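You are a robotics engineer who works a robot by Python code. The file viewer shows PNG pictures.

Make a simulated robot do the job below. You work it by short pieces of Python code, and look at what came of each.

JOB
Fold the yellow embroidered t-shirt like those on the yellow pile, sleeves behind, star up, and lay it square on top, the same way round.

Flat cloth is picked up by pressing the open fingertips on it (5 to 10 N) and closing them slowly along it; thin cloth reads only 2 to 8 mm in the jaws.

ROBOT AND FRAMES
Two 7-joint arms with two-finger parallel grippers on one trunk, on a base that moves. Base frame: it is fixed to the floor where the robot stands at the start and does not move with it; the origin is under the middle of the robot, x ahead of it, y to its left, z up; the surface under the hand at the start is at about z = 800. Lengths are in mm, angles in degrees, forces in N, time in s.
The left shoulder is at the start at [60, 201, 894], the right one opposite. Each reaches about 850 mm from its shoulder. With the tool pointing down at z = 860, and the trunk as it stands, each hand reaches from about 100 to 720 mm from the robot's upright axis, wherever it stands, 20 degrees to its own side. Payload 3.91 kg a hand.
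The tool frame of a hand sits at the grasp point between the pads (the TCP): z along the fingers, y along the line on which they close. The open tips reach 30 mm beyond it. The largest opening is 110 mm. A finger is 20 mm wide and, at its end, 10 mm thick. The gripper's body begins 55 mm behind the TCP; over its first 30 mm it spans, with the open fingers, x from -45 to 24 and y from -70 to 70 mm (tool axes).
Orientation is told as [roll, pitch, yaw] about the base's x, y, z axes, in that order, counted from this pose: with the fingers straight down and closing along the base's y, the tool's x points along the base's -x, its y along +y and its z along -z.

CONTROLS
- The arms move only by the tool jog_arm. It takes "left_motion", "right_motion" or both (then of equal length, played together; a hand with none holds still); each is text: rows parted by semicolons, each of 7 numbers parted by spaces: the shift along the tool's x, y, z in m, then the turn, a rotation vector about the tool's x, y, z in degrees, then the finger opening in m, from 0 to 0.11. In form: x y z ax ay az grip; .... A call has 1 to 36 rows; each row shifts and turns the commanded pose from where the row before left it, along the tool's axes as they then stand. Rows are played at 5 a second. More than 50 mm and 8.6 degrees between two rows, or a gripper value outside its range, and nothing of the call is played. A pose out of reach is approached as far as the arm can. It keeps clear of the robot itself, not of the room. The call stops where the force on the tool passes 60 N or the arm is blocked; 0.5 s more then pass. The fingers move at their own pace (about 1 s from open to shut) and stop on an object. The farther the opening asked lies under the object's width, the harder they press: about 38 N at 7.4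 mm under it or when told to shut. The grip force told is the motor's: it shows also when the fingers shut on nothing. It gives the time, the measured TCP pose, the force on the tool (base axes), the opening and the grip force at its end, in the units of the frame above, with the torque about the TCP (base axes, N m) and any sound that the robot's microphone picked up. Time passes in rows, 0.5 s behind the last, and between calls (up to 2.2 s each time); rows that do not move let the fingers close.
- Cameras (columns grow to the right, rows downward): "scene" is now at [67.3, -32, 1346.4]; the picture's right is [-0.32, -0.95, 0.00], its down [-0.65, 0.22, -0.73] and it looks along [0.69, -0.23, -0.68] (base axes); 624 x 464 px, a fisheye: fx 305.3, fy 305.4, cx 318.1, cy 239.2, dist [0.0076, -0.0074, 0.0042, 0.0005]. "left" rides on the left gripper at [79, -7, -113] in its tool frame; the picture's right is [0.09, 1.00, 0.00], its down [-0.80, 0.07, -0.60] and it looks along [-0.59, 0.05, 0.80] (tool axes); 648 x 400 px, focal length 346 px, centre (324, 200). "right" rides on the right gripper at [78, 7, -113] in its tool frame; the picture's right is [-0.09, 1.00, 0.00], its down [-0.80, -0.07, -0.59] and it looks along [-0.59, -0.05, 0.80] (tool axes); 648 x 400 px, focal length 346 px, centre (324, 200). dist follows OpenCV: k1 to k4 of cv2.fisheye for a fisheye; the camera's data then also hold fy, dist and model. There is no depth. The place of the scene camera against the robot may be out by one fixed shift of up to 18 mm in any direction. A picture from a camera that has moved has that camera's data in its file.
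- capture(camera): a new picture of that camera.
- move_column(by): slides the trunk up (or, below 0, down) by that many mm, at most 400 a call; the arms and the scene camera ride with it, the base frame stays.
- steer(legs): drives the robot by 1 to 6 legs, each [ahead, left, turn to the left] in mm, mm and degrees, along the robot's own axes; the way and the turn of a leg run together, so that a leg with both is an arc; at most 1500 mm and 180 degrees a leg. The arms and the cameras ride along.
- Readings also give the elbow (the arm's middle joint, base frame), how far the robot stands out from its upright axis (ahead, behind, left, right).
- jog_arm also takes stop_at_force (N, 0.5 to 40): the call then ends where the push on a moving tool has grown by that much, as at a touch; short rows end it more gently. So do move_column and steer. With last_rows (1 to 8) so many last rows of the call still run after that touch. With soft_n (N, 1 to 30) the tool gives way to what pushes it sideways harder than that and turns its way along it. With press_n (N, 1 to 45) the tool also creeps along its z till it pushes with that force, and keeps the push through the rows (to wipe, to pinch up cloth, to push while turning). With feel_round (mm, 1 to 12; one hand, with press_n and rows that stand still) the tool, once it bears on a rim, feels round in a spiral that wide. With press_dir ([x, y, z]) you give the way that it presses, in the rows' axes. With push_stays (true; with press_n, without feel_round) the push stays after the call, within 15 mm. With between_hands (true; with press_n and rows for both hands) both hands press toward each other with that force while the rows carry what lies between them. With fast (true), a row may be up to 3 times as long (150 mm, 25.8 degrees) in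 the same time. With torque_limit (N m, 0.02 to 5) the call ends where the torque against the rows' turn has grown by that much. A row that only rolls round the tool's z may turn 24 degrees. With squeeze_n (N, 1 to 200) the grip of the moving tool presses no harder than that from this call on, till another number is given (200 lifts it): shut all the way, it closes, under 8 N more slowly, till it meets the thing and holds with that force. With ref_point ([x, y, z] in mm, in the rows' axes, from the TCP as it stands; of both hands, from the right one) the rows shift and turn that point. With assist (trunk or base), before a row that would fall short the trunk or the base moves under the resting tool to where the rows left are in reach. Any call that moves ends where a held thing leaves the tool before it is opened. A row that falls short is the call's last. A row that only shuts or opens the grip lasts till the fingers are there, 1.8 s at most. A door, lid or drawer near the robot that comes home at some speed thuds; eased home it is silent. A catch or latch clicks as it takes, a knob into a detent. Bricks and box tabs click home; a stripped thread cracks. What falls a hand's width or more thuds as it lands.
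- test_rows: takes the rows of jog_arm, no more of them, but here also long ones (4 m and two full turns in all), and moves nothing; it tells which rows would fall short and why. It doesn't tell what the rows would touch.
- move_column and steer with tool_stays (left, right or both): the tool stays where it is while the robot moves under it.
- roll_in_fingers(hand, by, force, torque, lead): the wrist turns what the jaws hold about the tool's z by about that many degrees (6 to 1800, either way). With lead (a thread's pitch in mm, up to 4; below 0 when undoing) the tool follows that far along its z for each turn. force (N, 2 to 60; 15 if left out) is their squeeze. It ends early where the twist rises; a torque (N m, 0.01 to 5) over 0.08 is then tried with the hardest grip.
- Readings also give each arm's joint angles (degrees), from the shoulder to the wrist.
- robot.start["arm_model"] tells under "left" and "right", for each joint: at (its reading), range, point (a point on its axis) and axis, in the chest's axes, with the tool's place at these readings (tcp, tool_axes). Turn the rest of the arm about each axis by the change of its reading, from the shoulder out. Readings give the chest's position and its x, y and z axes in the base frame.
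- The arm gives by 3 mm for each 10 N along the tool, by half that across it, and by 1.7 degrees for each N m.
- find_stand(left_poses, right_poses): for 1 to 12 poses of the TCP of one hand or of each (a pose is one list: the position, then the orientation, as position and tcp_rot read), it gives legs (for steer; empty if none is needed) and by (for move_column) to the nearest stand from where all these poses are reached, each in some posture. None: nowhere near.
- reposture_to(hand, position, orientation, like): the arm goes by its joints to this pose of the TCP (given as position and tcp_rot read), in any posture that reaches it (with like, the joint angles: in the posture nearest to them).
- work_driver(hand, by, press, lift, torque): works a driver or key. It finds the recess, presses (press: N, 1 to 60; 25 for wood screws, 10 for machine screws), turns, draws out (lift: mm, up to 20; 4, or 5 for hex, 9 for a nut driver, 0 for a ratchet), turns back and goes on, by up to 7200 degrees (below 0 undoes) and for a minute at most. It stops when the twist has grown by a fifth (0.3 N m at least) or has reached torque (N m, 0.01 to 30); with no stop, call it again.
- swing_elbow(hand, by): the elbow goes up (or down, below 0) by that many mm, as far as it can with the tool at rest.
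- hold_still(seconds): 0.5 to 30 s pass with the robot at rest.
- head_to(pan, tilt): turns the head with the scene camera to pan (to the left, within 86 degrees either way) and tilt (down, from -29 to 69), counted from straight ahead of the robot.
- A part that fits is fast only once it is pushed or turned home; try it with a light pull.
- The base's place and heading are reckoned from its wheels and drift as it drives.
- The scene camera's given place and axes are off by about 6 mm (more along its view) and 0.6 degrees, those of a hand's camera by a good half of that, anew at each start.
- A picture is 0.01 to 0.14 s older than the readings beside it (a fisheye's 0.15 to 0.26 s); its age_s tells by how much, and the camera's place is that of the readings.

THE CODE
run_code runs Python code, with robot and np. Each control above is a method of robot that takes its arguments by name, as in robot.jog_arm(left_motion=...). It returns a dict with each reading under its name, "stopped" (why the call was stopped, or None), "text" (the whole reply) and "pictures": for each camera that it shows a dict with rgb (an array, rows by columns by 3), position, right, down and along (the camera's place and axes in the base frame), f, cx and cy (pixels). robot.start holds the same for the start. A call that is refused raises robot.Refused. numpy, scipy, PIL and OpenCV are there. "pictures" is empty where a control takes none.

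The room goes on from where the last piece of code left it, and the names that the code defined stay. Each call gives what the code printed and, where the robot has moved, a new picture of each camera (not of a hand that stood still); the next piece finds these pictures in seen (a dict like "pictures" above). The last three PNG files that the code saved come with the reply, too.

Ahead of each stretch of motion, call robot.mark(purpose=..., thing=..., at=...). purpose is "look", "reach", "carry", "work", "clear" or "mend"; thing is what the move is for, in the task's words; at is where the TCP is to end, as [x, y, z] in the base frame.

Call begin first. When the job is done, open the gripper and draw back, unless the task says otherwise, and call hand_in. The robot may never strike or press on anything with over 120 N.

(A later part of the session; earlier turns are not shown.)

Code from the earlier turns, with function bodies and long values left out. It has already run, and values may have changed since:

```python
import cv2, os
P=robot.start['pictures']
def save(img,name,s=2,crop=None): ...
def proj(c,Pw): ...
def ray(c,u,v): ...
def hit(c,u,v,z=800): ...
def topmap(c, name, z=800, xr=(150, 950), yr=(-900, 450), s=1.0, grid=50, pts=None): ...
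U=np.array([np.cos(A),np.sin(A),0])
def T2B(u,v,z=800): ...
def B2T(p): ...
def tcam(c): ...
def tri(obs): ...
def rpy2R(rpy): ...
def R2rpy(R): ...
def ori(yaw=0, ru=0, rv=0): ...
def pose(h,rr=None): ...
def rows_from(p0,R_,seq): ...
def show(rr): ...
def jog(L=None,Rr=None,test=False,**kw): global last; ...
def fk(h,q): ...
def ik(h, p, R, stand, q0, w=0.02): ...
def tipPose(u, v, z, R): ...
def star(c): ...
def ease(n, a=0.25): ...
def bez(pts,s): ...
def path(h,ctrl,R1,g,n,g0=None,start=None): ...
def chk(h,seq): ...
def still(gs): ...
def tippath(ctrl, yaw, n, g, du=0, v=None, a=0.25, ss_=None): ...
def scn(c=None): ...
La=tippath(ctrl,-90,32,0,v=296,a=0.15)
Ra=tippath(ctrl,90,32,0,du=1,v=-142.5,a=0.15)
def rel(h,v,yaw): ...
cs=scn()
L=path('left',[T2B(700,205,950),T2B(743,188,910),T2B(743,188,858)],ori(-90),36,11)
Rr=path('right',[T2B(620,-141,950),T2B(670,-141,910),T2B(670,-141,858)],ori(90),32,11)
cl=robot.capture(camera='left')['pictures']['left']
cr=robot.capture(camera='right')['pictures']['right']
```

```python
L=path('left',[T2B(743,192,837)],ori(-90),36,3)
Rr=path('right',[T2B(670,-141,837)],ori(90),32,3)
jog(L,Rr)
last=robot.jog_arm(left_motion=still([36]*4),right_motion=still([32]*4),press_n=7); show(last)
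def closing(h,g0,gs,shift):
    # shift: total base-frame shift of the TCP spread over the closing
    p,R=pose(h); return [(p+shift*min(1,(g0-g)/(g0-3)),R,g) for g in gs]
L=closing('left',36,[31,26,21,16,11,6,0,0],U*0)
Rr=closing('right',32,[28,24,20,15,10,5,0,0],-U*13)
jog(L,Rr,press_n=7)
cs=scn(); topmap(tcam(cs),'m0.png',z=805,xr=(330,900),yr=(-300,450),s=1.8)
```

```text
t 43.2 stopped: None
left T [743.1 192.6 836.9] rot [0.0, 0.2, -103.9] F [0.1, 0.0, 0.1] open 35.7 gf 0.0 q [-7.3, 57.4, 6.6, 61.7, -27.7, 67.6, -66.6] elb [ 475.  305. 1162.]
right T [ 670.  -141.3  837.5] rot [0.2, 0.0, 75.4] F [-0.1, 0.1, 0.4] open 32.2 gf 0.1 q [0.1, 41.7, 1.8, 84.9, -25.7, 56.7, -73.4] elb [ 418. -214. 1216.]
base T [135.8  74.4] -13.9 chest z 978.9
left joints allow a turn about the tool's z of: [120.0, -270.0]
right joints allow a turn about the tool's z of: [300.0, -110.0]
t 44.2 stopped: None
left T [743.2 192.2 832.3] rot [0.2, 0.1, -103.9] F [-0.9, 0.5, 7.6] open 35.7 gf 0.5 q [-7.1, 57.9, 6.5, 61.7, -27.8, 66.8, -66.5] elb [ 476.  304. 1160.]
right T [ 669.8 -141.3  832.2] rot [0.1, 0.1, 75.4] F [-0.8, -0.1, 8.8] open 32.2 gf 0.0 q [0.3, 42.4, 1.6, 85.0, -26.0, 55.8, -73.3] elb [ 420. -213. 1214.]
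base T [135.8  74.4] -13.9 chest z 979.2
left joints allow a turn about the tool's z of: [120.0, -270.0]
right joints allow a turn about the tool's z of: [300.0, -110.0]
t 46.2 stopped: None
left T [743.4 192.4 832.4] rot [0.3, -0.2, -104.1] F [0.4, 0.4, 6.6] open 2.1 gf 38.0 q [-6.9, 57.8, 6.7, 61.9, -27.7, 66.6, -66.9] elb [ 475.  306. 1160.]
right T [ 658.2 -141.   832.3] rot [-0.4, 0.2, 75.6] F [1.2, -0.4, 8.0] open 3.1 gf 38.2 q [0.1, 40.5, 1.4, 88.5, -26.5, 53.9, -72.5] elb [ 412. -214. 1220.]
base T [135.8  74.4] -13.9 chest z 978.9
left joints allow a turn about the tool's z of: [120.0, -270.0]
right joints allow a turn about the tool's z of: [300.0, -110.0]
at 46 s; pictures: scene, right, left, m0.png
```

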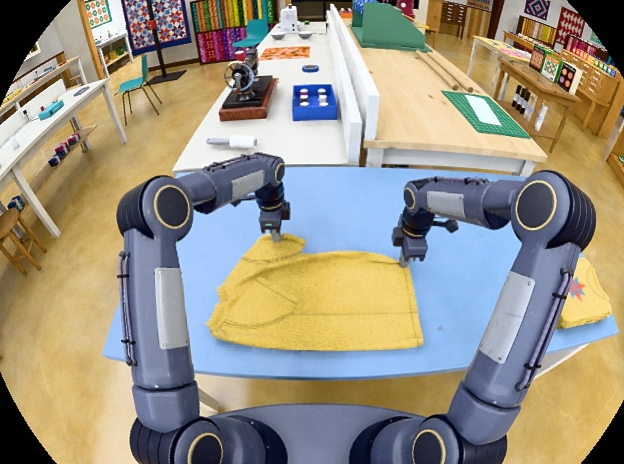

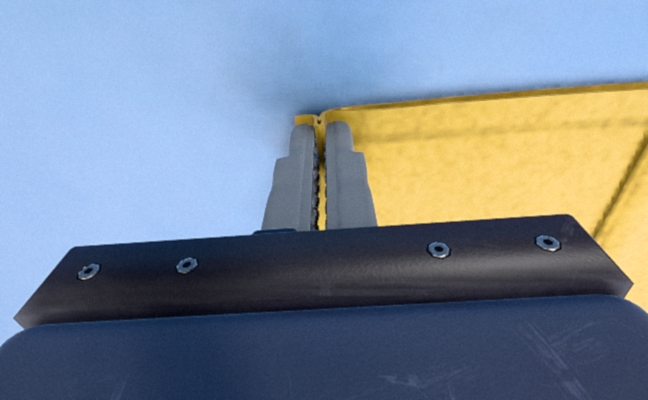

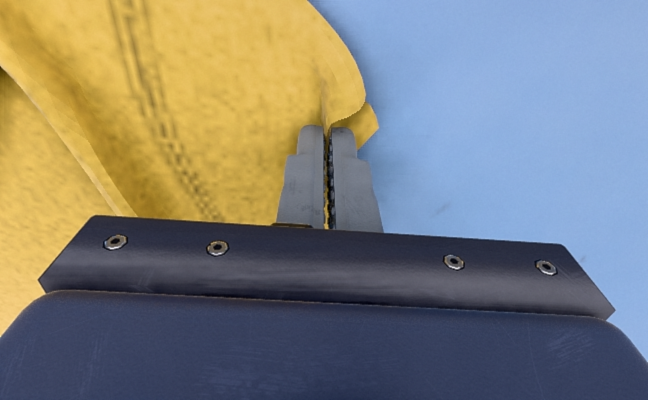

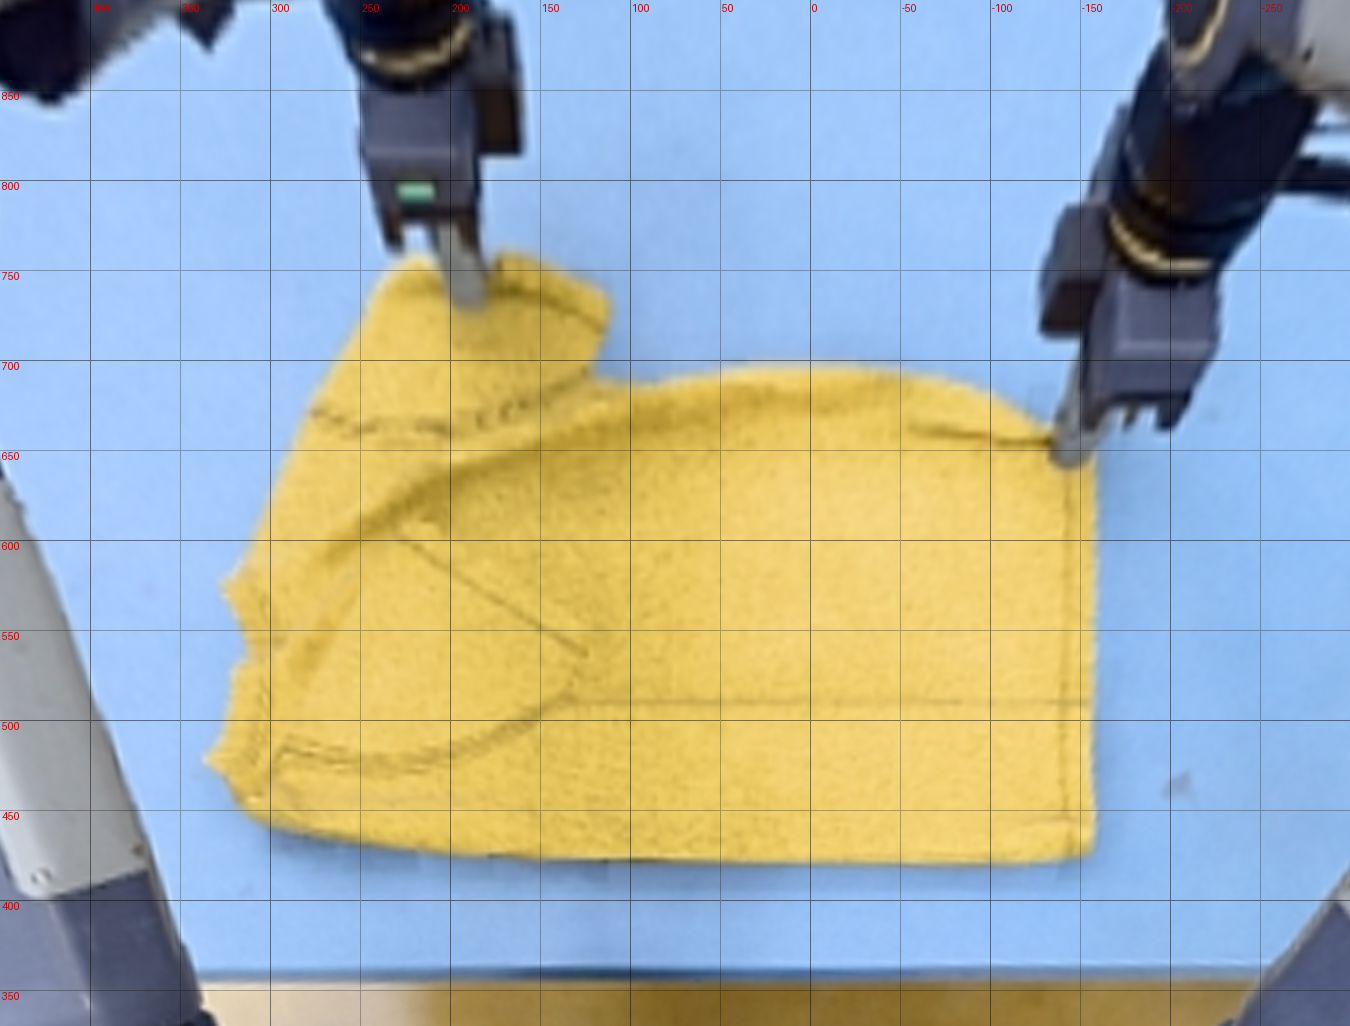

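```python
robot.mark(purpose="work", thing="yellow t-shirt: fold second side and sleeve in", at=T2B(485,192,850).round().tolist())
L=tippath([(743,803,0),(750,870,3),(720,930,8),(672,962,12)],-90,10,0,v=196)
Rr=tippath([(658,803,0),(660,835,3),(648,862,8),(626,878,12)],90,10,0,v=-142)
jog(L,Rr)
cs=scn(); save(cs['rgb'],'s1.png',4.5,crop=(170,140,470,380))
```

```text
t 48.7 stopped: None
left T [666.1 195.7 988.7] rot [11.4, 0.3, -104.2] F [-0.2, 0.0, -0.5] open 2.1 gf 38.2 q [-13.9, 30.2, 7.7, 83.0, -29.5, 65.9, -59.7] elb [ 357.  338. 1268.]
right T [ 619.6 -142.1  903.9] rot [-11.3, -0.2, 75.9] F [0.0, 0.0, -0.1] open 3.1 gf 38.2 q [-2.9, 23.5, 1.7, 102.9, -29.4, 47.0, -68.6] elb [ 328. -227. 1273.]
base T [135.8  74.4] -13.9 chest z 978.8
left joints allow a turn about the tool's z of: [120.0, -290.0]
right joints allow a turn about the tool's z of: [310.0, -120.0]
at 49 s; pictures: scene, right, left, s1.png
```

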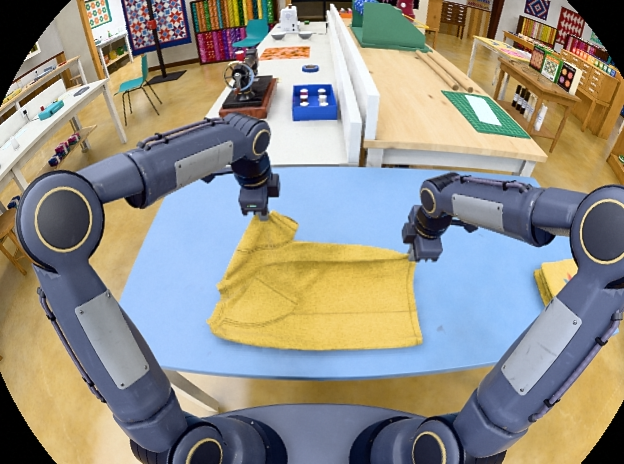

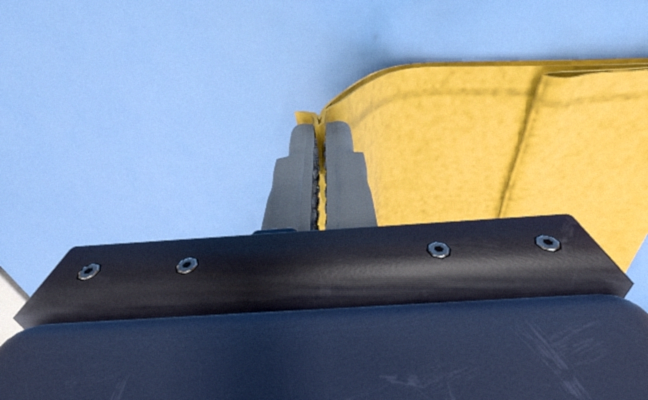

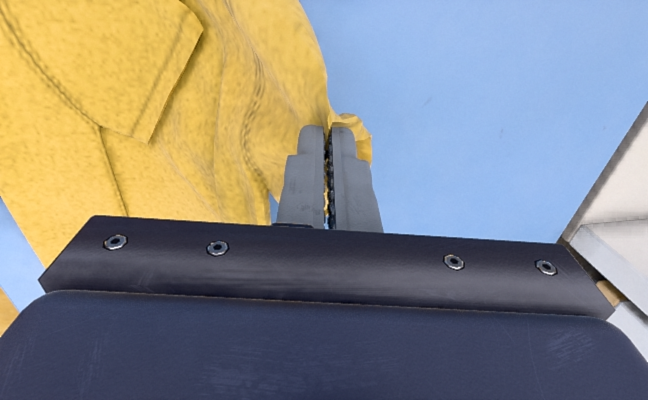

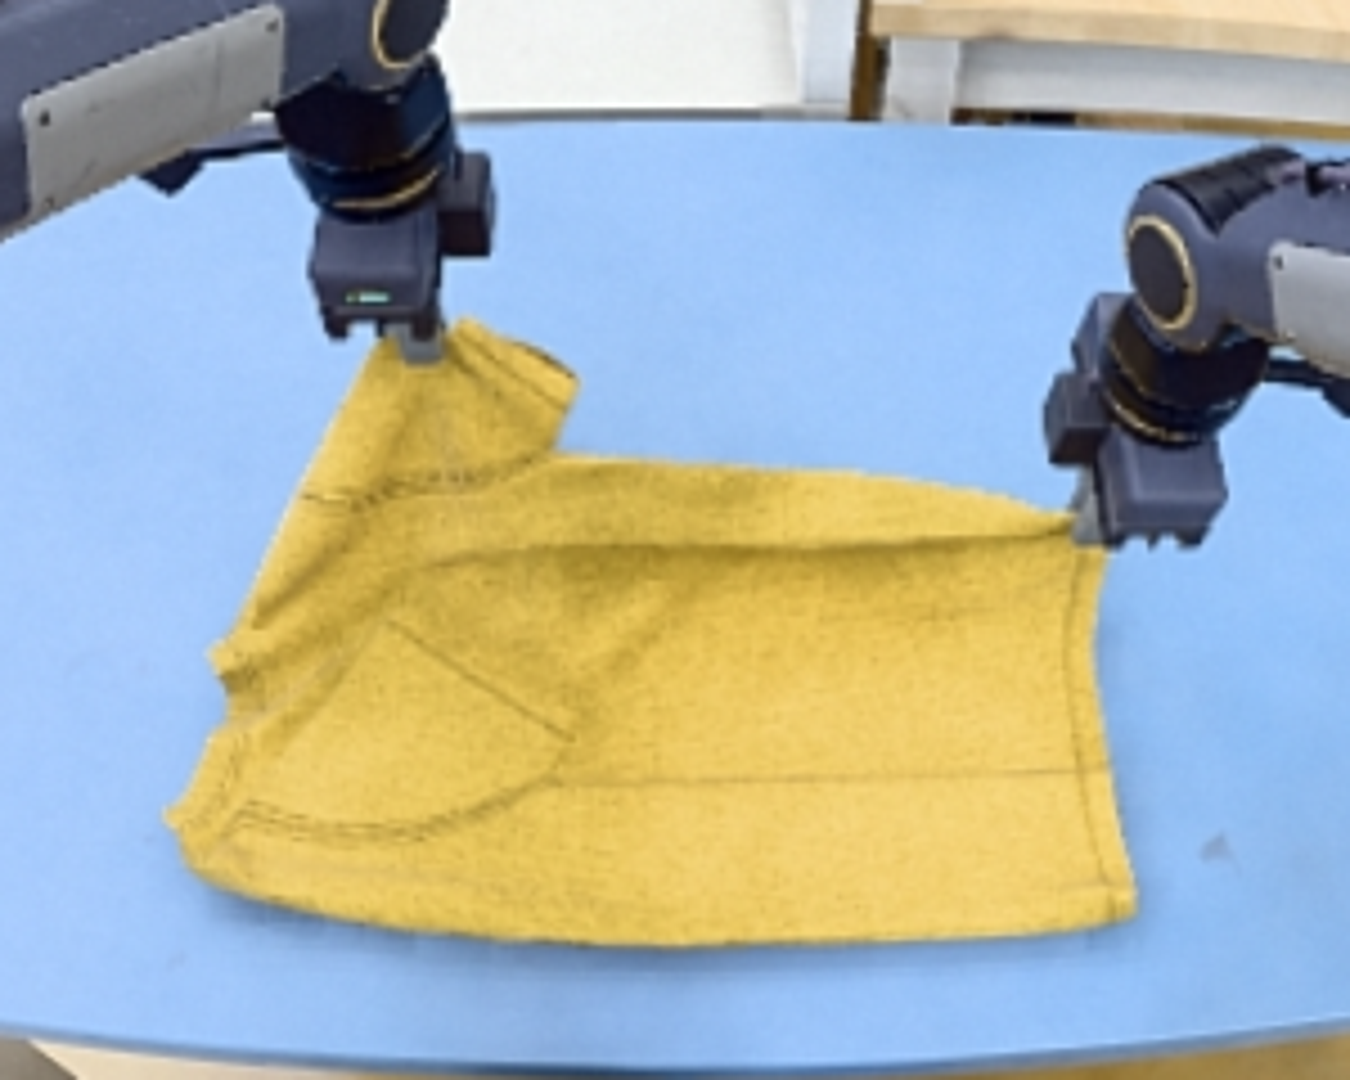

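```python
cl=robot.capture(camera='left')['pictures']['left']; cr=robot.capture(camera='right')['pictures']['right']
save(cl['rgb'],'s1.png',3,crop=(0,0,420,250)); save(cr['rgb'],'s2.png',3,crop=(250,0,648,250))
for nm,o in (('armpit',[(cs,170+556/4.5,140+455/4.5),(cl,272,196)]),('slv1 tip',[(cs,170+392/4.5,140+620/4.5),(cl,203,28)]),('slv1 c',[(cs,170+573/4.5,140+738/4.5),(cl,149,143)])):
    p,e=tri(o); print(nm,B2T(p).round(),e)
```

```text
armpit [651. 130. 898.] [array([ 0.7, -1. ]), array([-2.7, -3. ])]
slv1 tip [608. 221. 809.] [array([ 1.6, -0.8]), array([-3.7, -6.1])]
slv1 c [548. 120. 790.] [array([ 1.7, -1.3]), array([-4.1, -4.7])]
at 49 s; pictures: s1.png, s2.png
```

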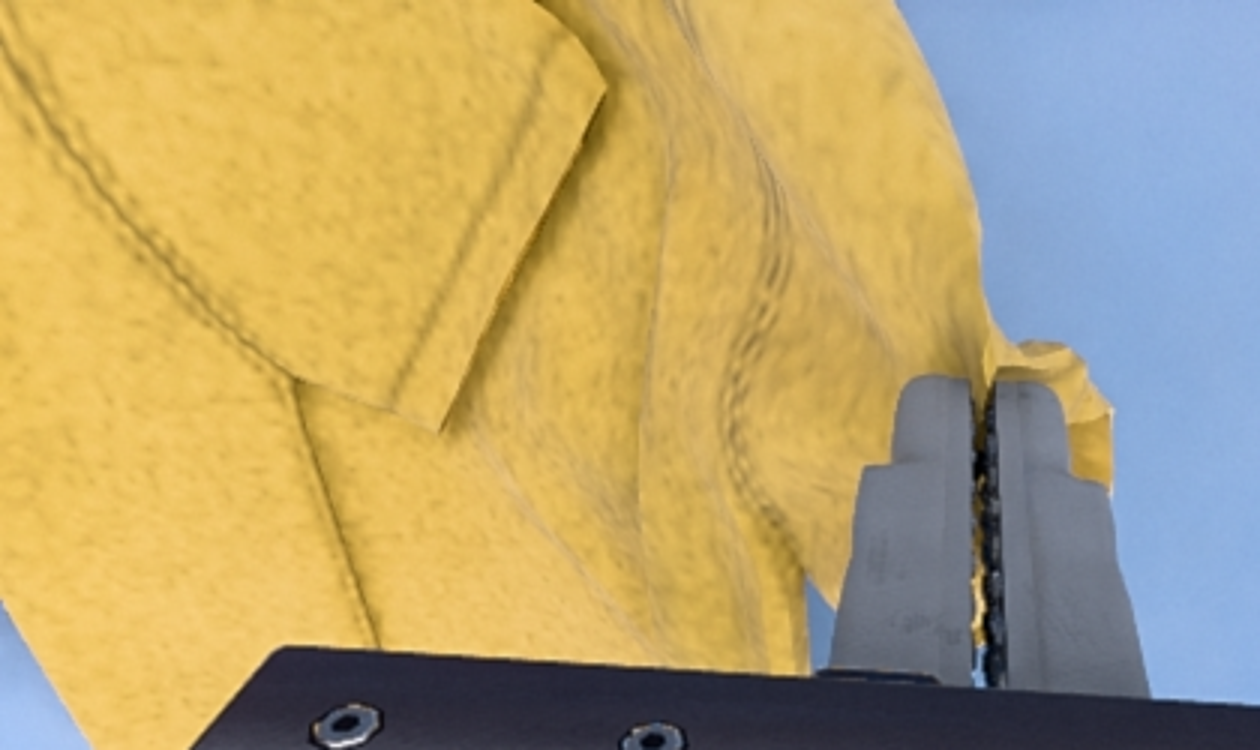

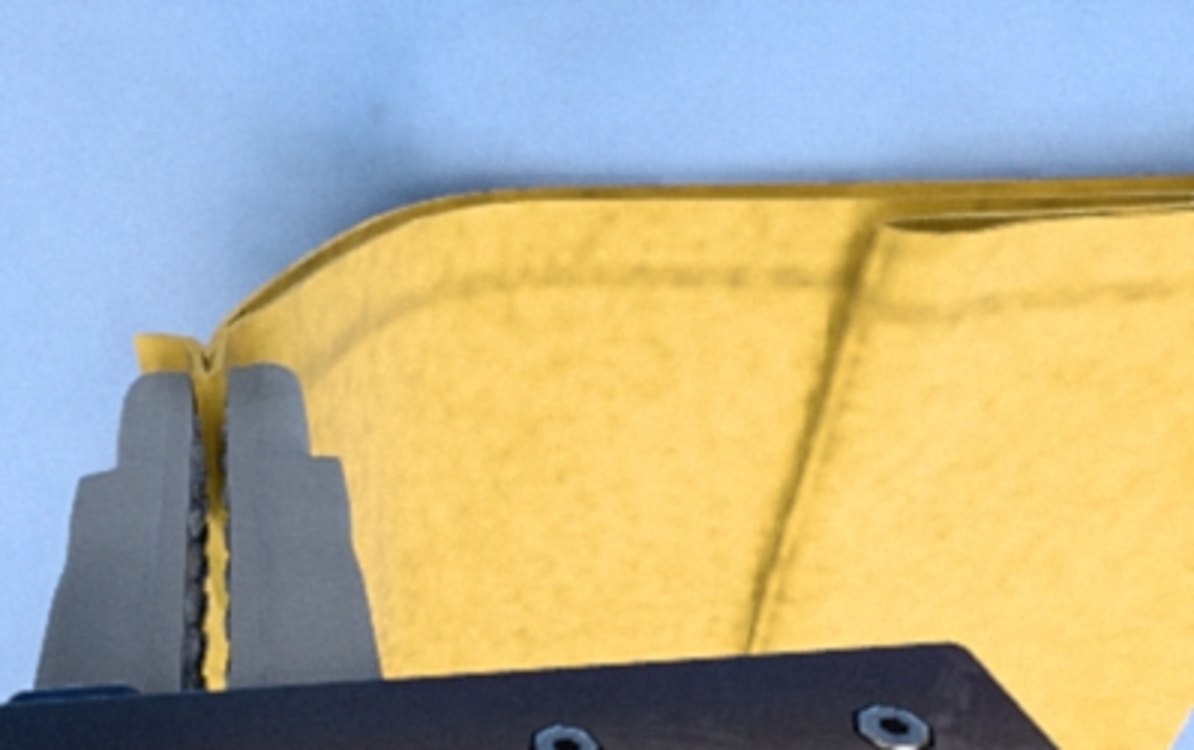

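```python
L=tippath([(672,962,12),(590,955,18),(510,900,26),(494,828,26)],-90,14,0,v=197)
Rr=tippath([(626,876,12),(603,866,18),(584,845,26),(579,821,28)],90,14,0,v=-143)
t=robot.test_rows(left_motion=rows_from(*pose('left'),L),right_motion=rows_from(*pose('right'),Rr)); print(t['text'])
jog(L,Rr)
cs=scn(); save(cs['rgb'],'s1.png',4.5,crop=(170,140,470,380))
topmap(tcam(cs),'m0.png',z=808,xr=(330,750),yr=(-300,450),s=1.8)
```

```text
every row is in reach
t 52.5 stopped: None
left T [480.8 196.4 854.3] rot [26.1, -0.3, -104.2] F [-0.1, -0.1, -0.2] open 2.1 gf 38.0 q [-27.3, 18.5, -1.9, 140.6, -83.3, 27.3, 9.2] elb [ 287.  340. 1297.]
right T [ 564.7 -142.9  847. ] rot [-28.0, -0.2, 75.8] F [-0.6, 0.2, -0.5] open 3.1 gf 38.0 q [-21.4, 21.0, -24.2, 129.3, -75.5, 9.8, -21.3] elb [ 306. -194. 1291.]
base T [135.8  74.4] -13.9 chest z 978.9
left joints allow a turn about the tool's z of: [180.0, -160.0]
right joints allow a turn about the tool's z of: [340.0, -160.0]
at 53 s; pictures: scene, right, left, s1.png, m0.png
```

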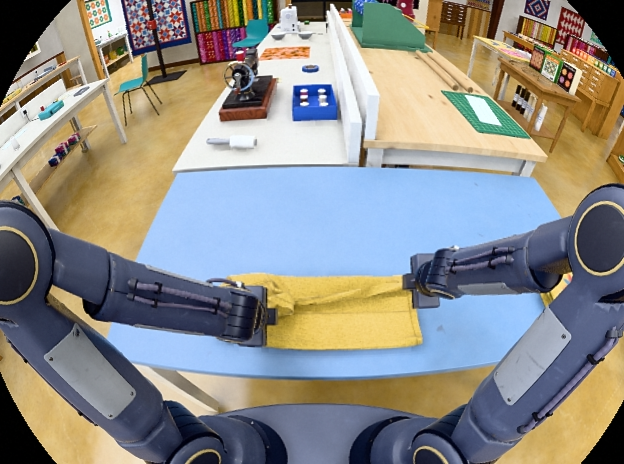

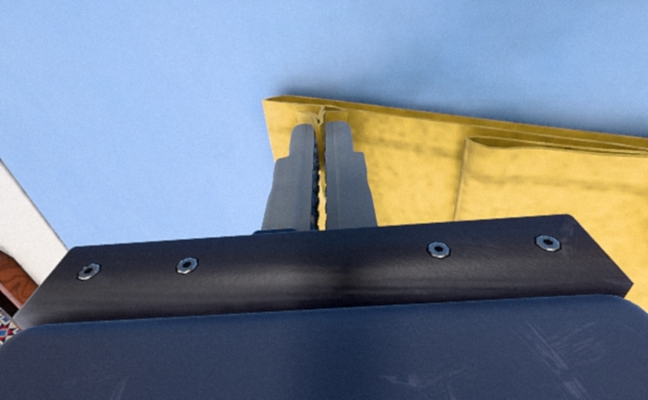

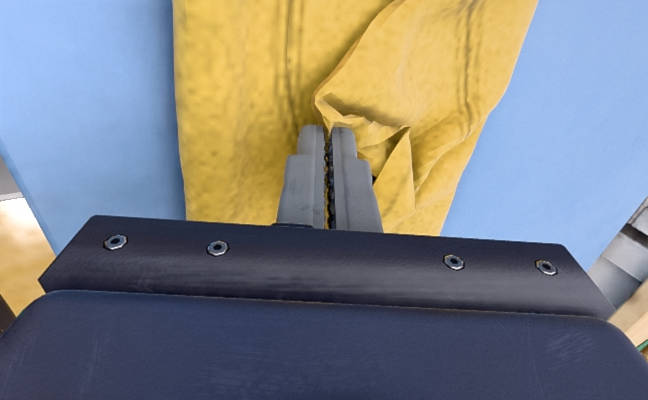

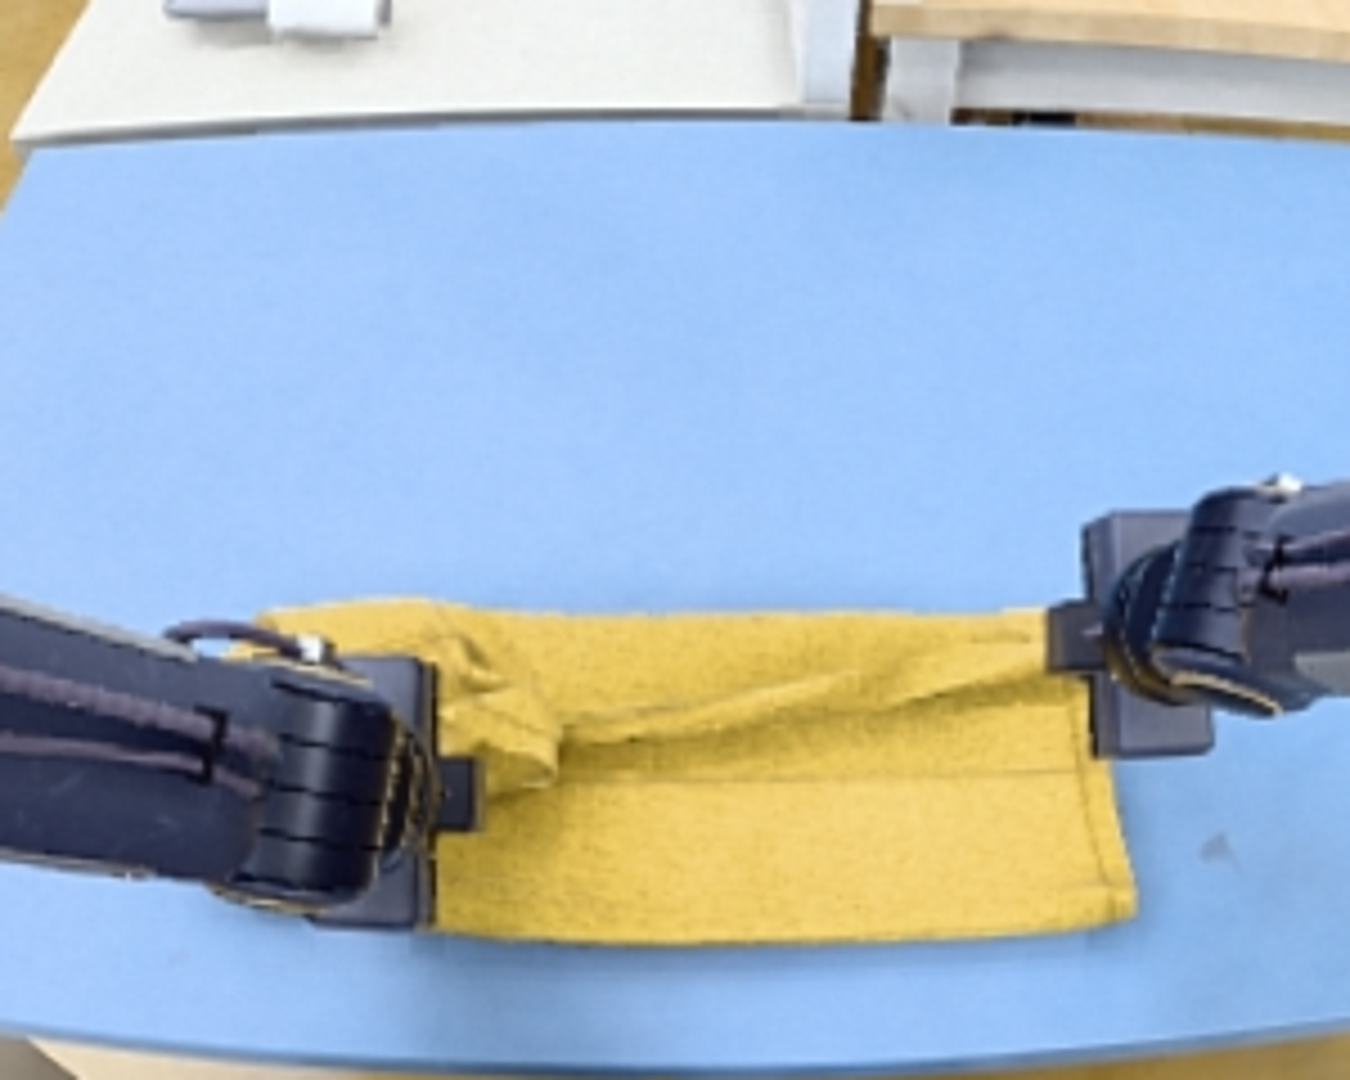

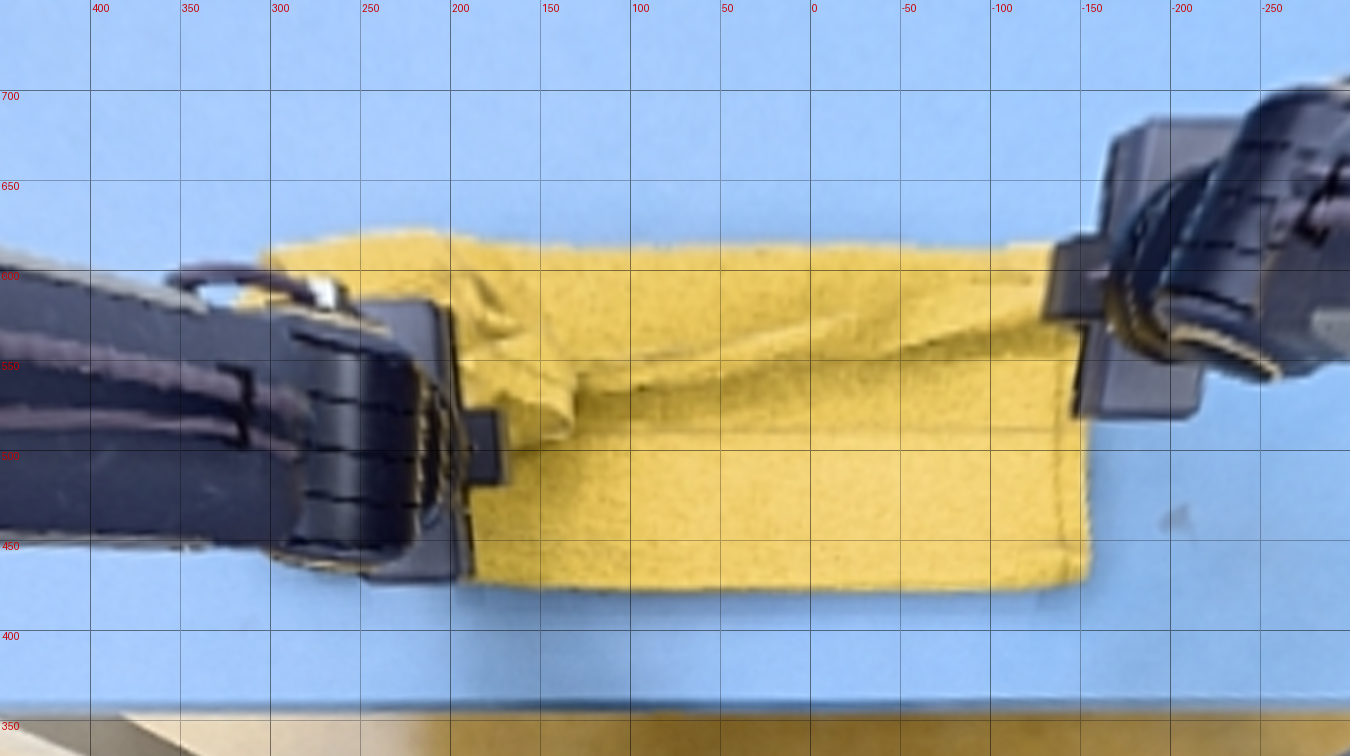

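```python
robot.mark(purpose="clear", thing="yellow t-shirt, second fold", at=T2B(500,260,950).round().tolist())
def rel2(h,ctrl,R1,g=36,n=8):
    p,R=pose(h); return [(p,R,18),(p,R,g),(p,R,g)]+path(h,ctrl,R1,g,n)
L=rel2('left',[T2B(462,197,895),T2B(490,225,935),T2B(510,270,950)],ori(-90,0,0))
Rr=rel2('right',[T2B(545,-143,890),T2B(535,-145,920),T2B(520,-150,945)],ori(90,0,0))
print(chk('left',L),chk('right',Rr))
jog(L,Rr)
cs=scn(); save(cs['rgb'],'s1.png',4.5,crop=(170,200,470,400))
topmap(tcam(cs),'m0.png',z=808,xr=(330,750),yr=(-300,450),s=1.8)
```

```text
(np.float64(20.8), 4.0) (np.float64(16.5), 4.3)
t 55.9 stopped: None
left T [510.7 270.2 950.3] rot [0.1, 0.3, -104.2] F [-0.1, -0.1, -0.2] open 36.0 gf 0.1 q [-9.4, 10.4, 2.9, 112.3, -22.9, 63.5, -66.4] elb [ 252.  381. 1295.]
right T [ 519.2 -149.1  945.5] rot [-0.3, 0.1, 75.8] F [-0.1, -0.2, -0.1] open 36.0 gf 0.1 q [-5.7, 10.3, 1.1, 111.3, -23.0, 62.6, -71.7] elb [ 252. -235. 1294.]
base T [135.8  74.4] -13.9 chest z 978.8
left joints allow a turn about the tool's z of: [110.0, -240.0]
right joints allow a turn about the tool's z of: [250.0, -100.0]
at 56 s; pictures: scene, right, left, s1.png, m0.png
```

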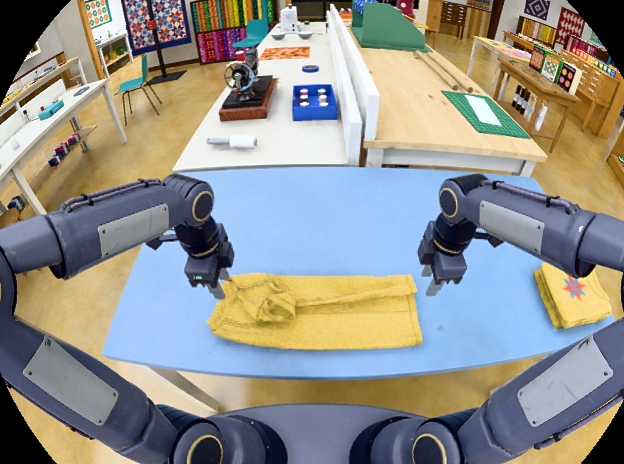

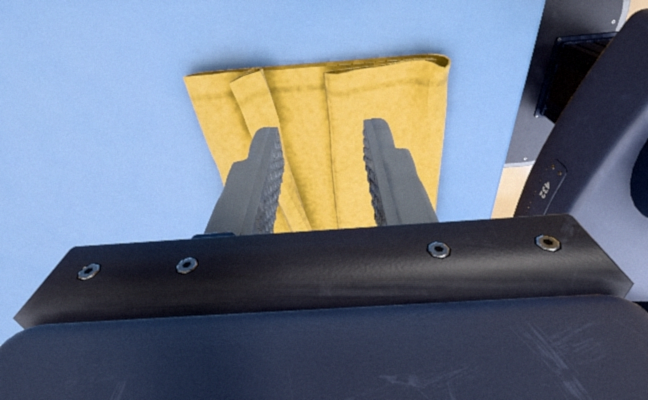

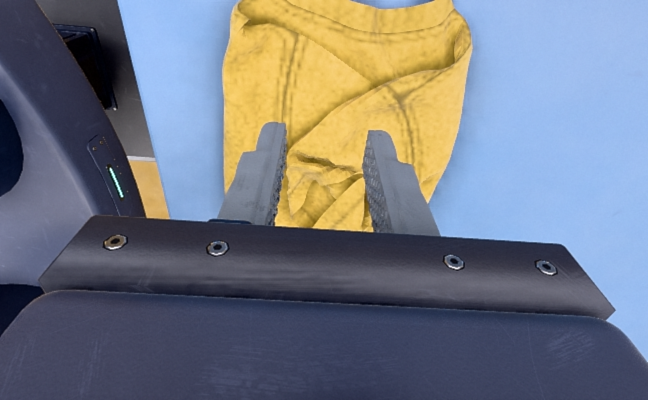

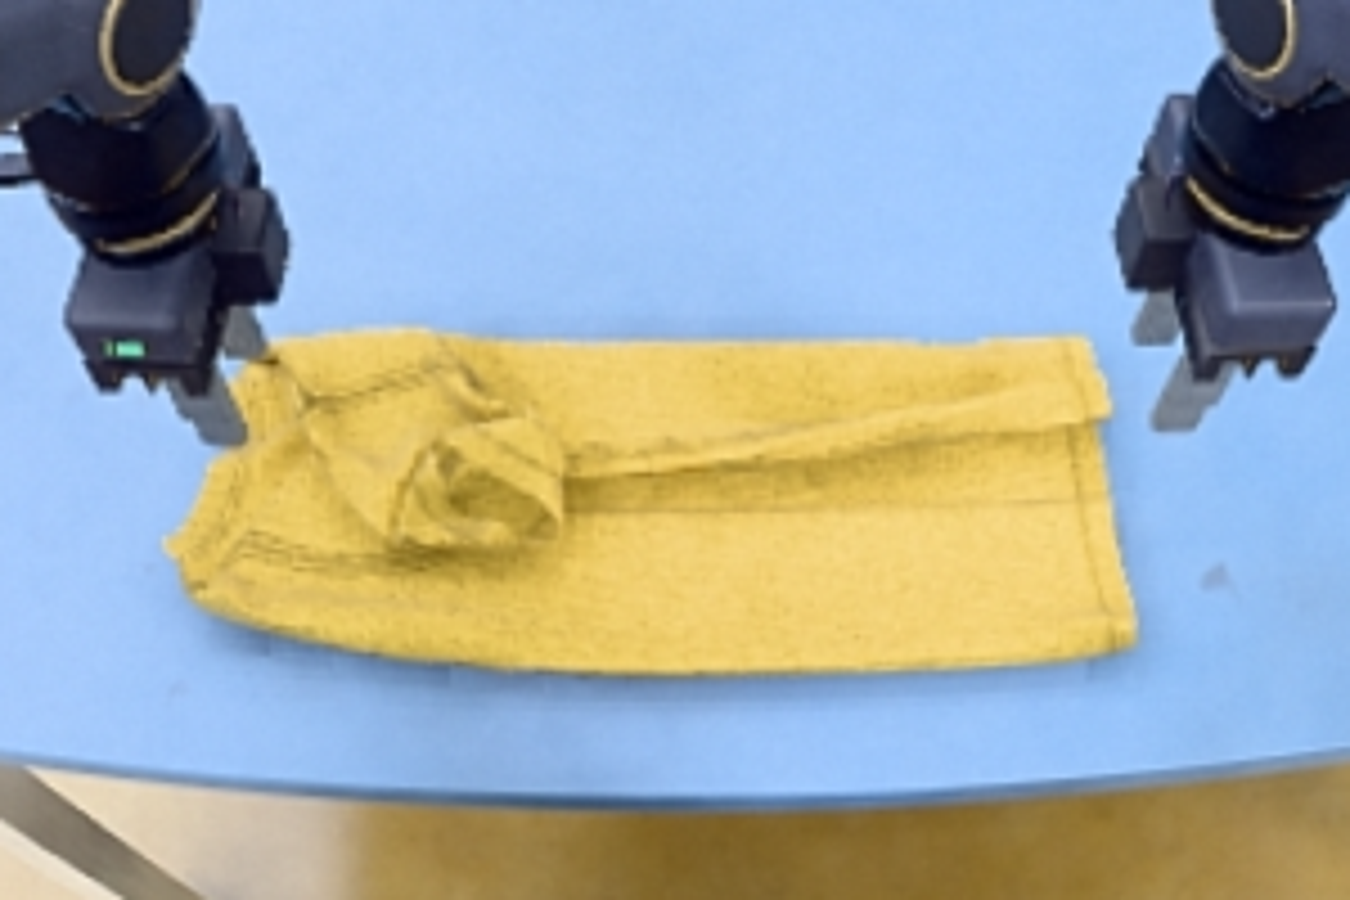

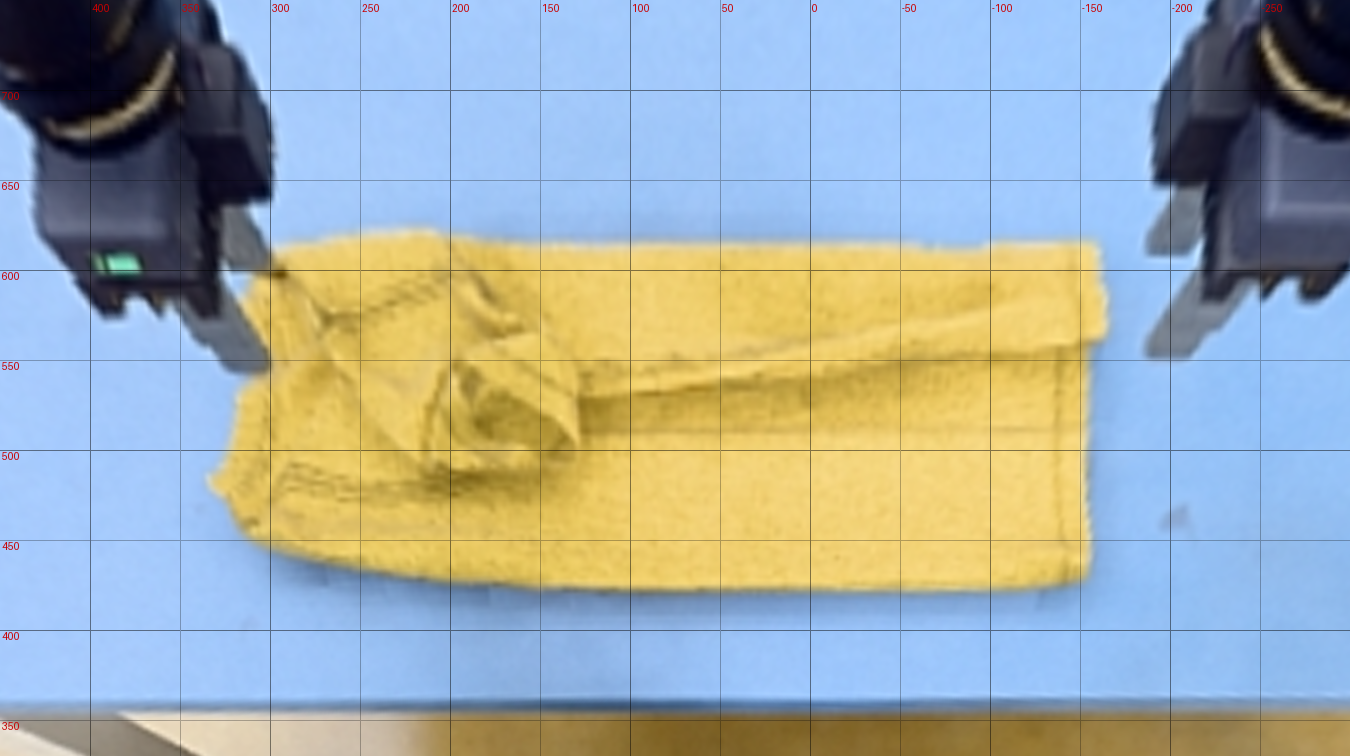

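```python
def avg(cam,n=4):
    cs_=[robot.capture(camera=cam)['pictures'][cam] for i in range(n)]
    d=dict(cs_[0]); d['rgb']=np.mean([x['rgb'].astype(float) for x in cs_],0).round().astype(np.uint8); return d
cl=avg('left'); cr=avg('right'); cs=scn(avg('scene'))
def enh(img):
    g=img.astype(float); b=cv2.GaussianBlur(g,(0,0),6); return np.clip(b*0.9+(g-b)*2.2,0,255).astype(np.uint8)
save(enh(cl['rgb']),'s1.png',4.5,crop=(200,0,490,240)); save(enh(cr['rgb']),'s2.png',4,crop=(170,30,470,240)); save(enh(cs['rgb']),'s3.png',10,crop=(200,260,320,355))
```

```text
at 56 s; pictures: s1.png, s2.png, s3.png
```

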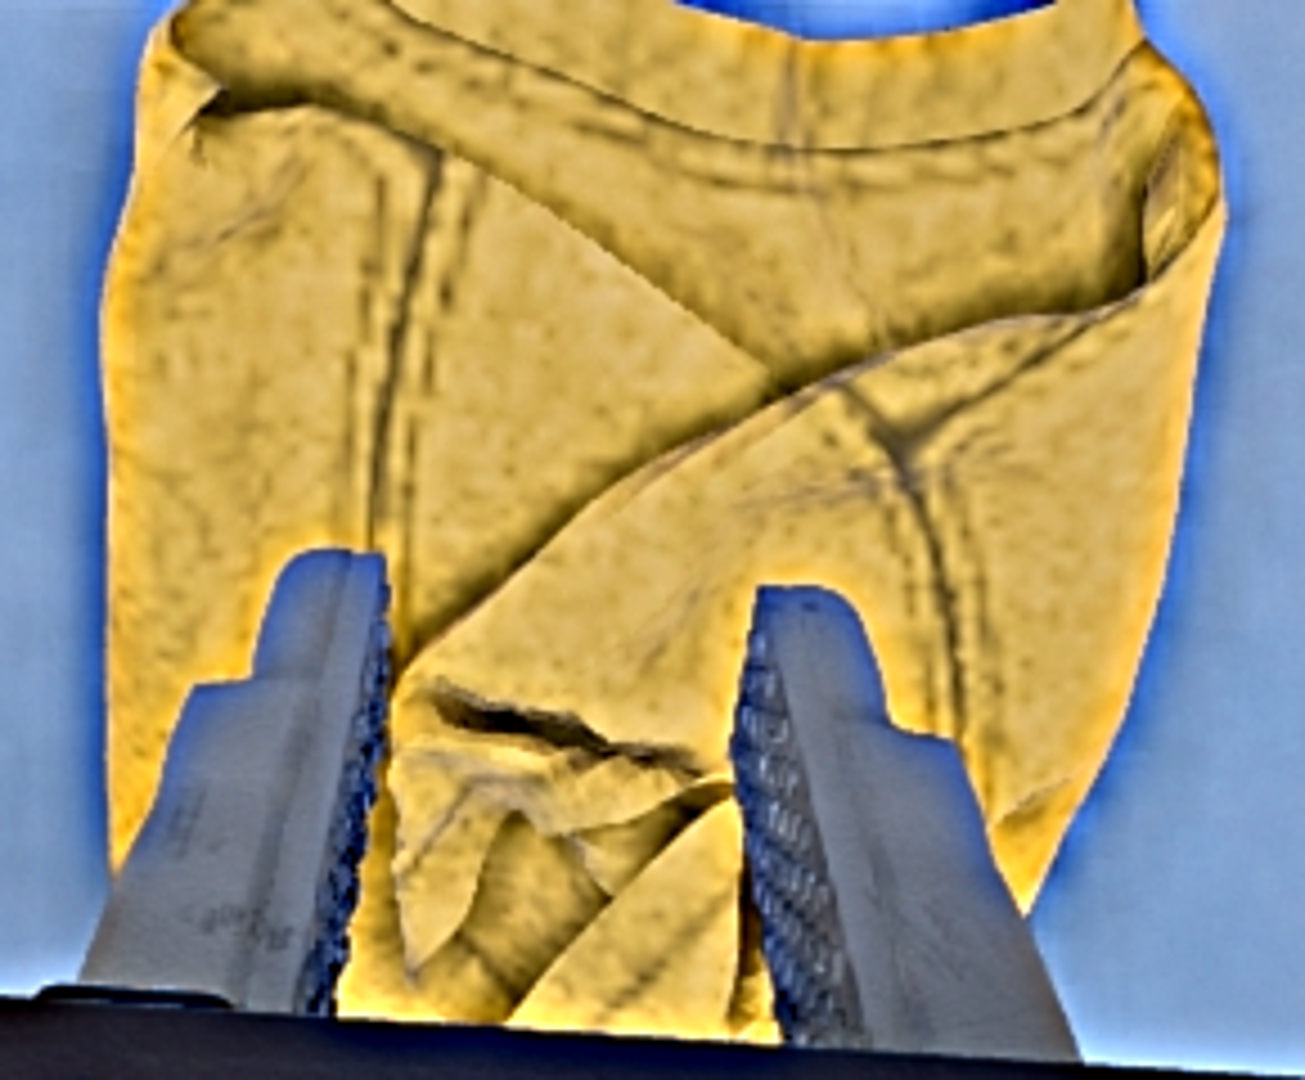

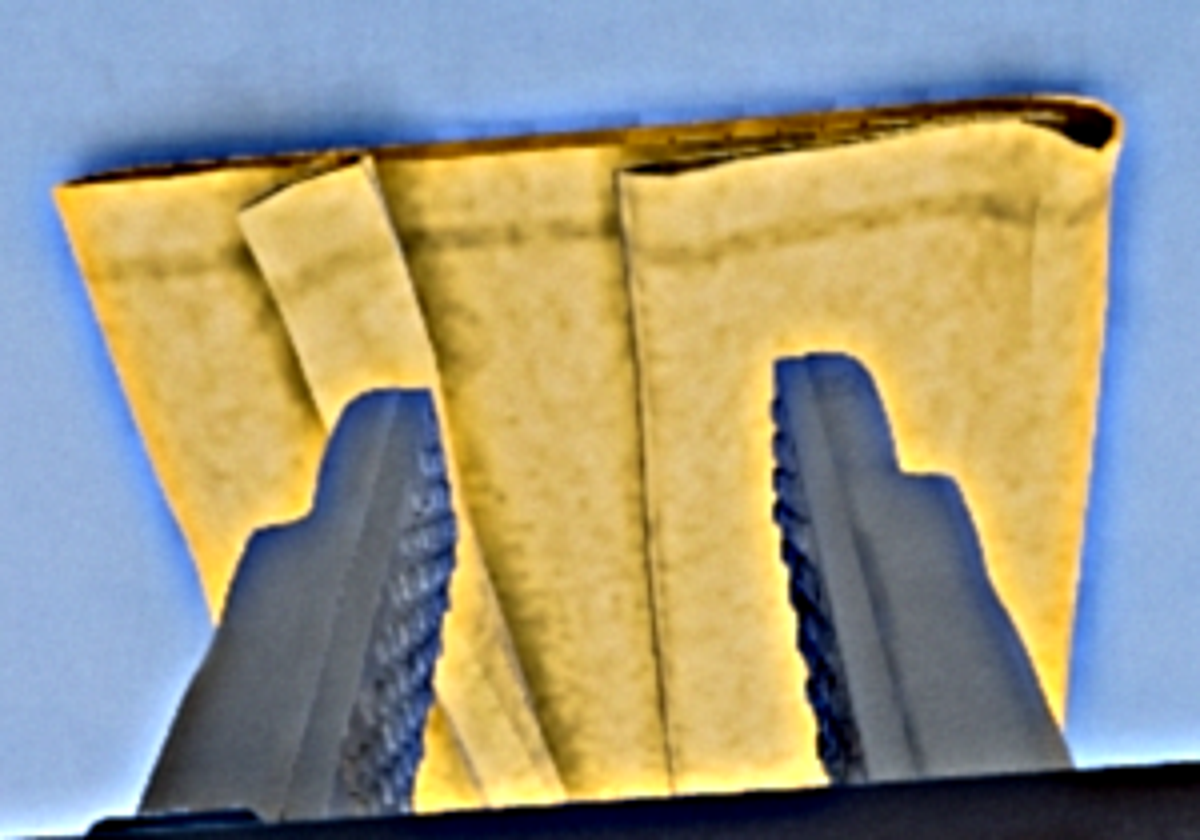

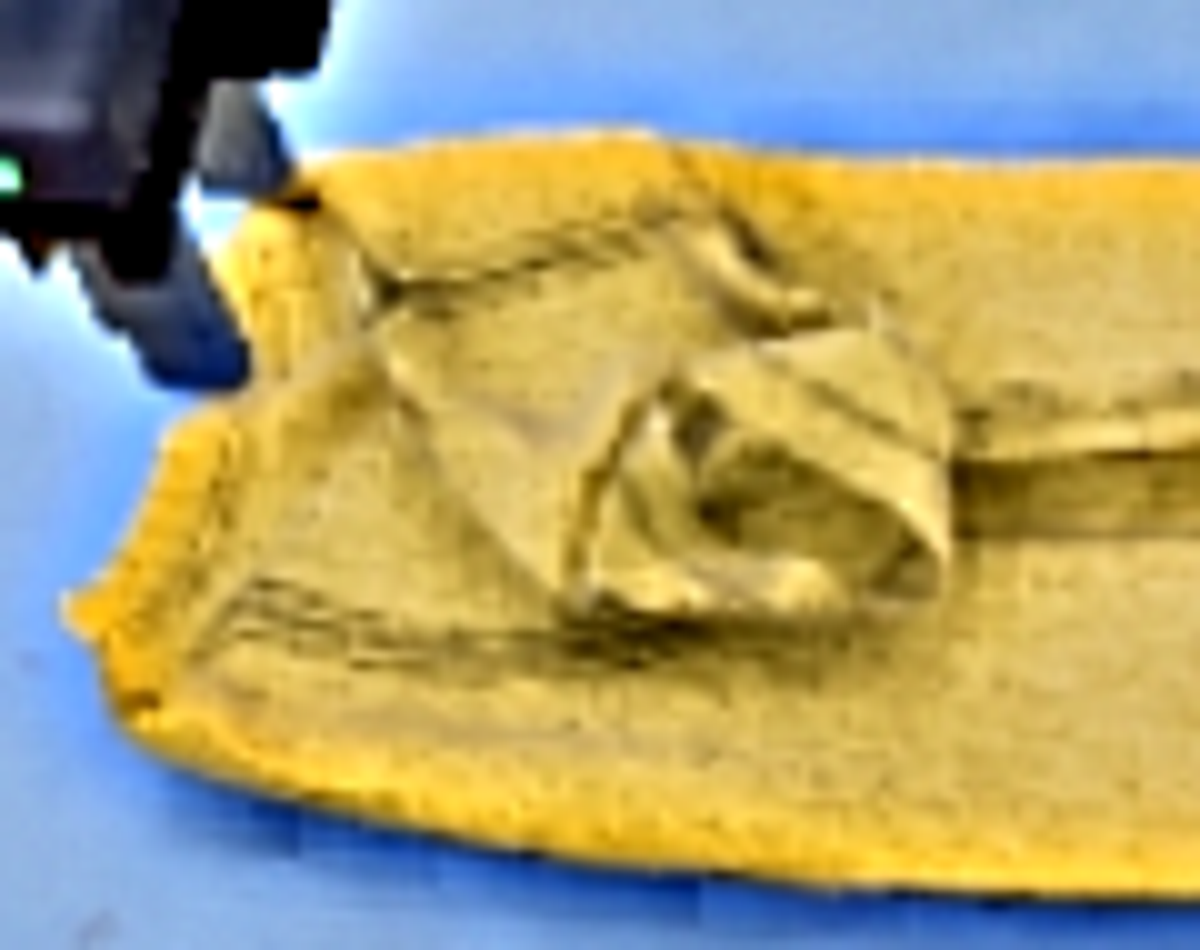

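```python
clA=cl; csA=cs
p,e=tri([(cs,268,297.5),(cl,361,176.7)]); print(B2T(p).round(),e)
p,e=tri([(cs,239,289.3),(cl,200+905/4.5,450/4.5)]); print('seam junction',B2T(p).round(),e)
topmap(tcam(cl),'m1.png',z=812,xr=(400,660),yr=(130,360),s=3.5,grid=25)
robot.mark(purpose="mend", thing="bunched sleeve of the yellow t-shirt", at=T2B(535,175,850).round().tolist())
L=path('left',[T2B(530,195,945),T2B(535,178,900)],ori(-110),40,6)
jog(L)
cl=avg('left'); save(enh(cl['rgb']),'s1.png',4,crop=(170,0,490,240))
```

```text
[549. 192. 812.] [array([ 0.1, -0.3]), array([-0.7, -0.6])]
seam junction [566. 263. 817.] [array([ 0.2, -0.5]), array([-1.3, -1.1])]
t 57.6 stopped: None
left T [534.6 177.1 899.4] rot [-0.1, -0.1, -124.0] F [0.0, 0.0, -0.2] open 39.9 gf 0.2 q [-15.1, 25.8, 8.4, 109.3, -26.8, 56.3, -69.8] elb [ 335.  345. 1278.]
right T [ 519.2 -149.3  945.4] rot [-0.3, 0.1, 75.8] F [-0.1, 0.0, -0.1] open 36.0 gf 0.0 q [-5.7, 10.2, 1.1, 111.3, -23.0, 62.5, -71.6] elb [ 252. -235. 1294.]
base T [135.8  74.4] -13.9 chest z 978.9
left joints allow a turn about the tool's z of: [130.0, -320.0]
at 58 s; pictures: scene, left, m1.png, s1.png
```

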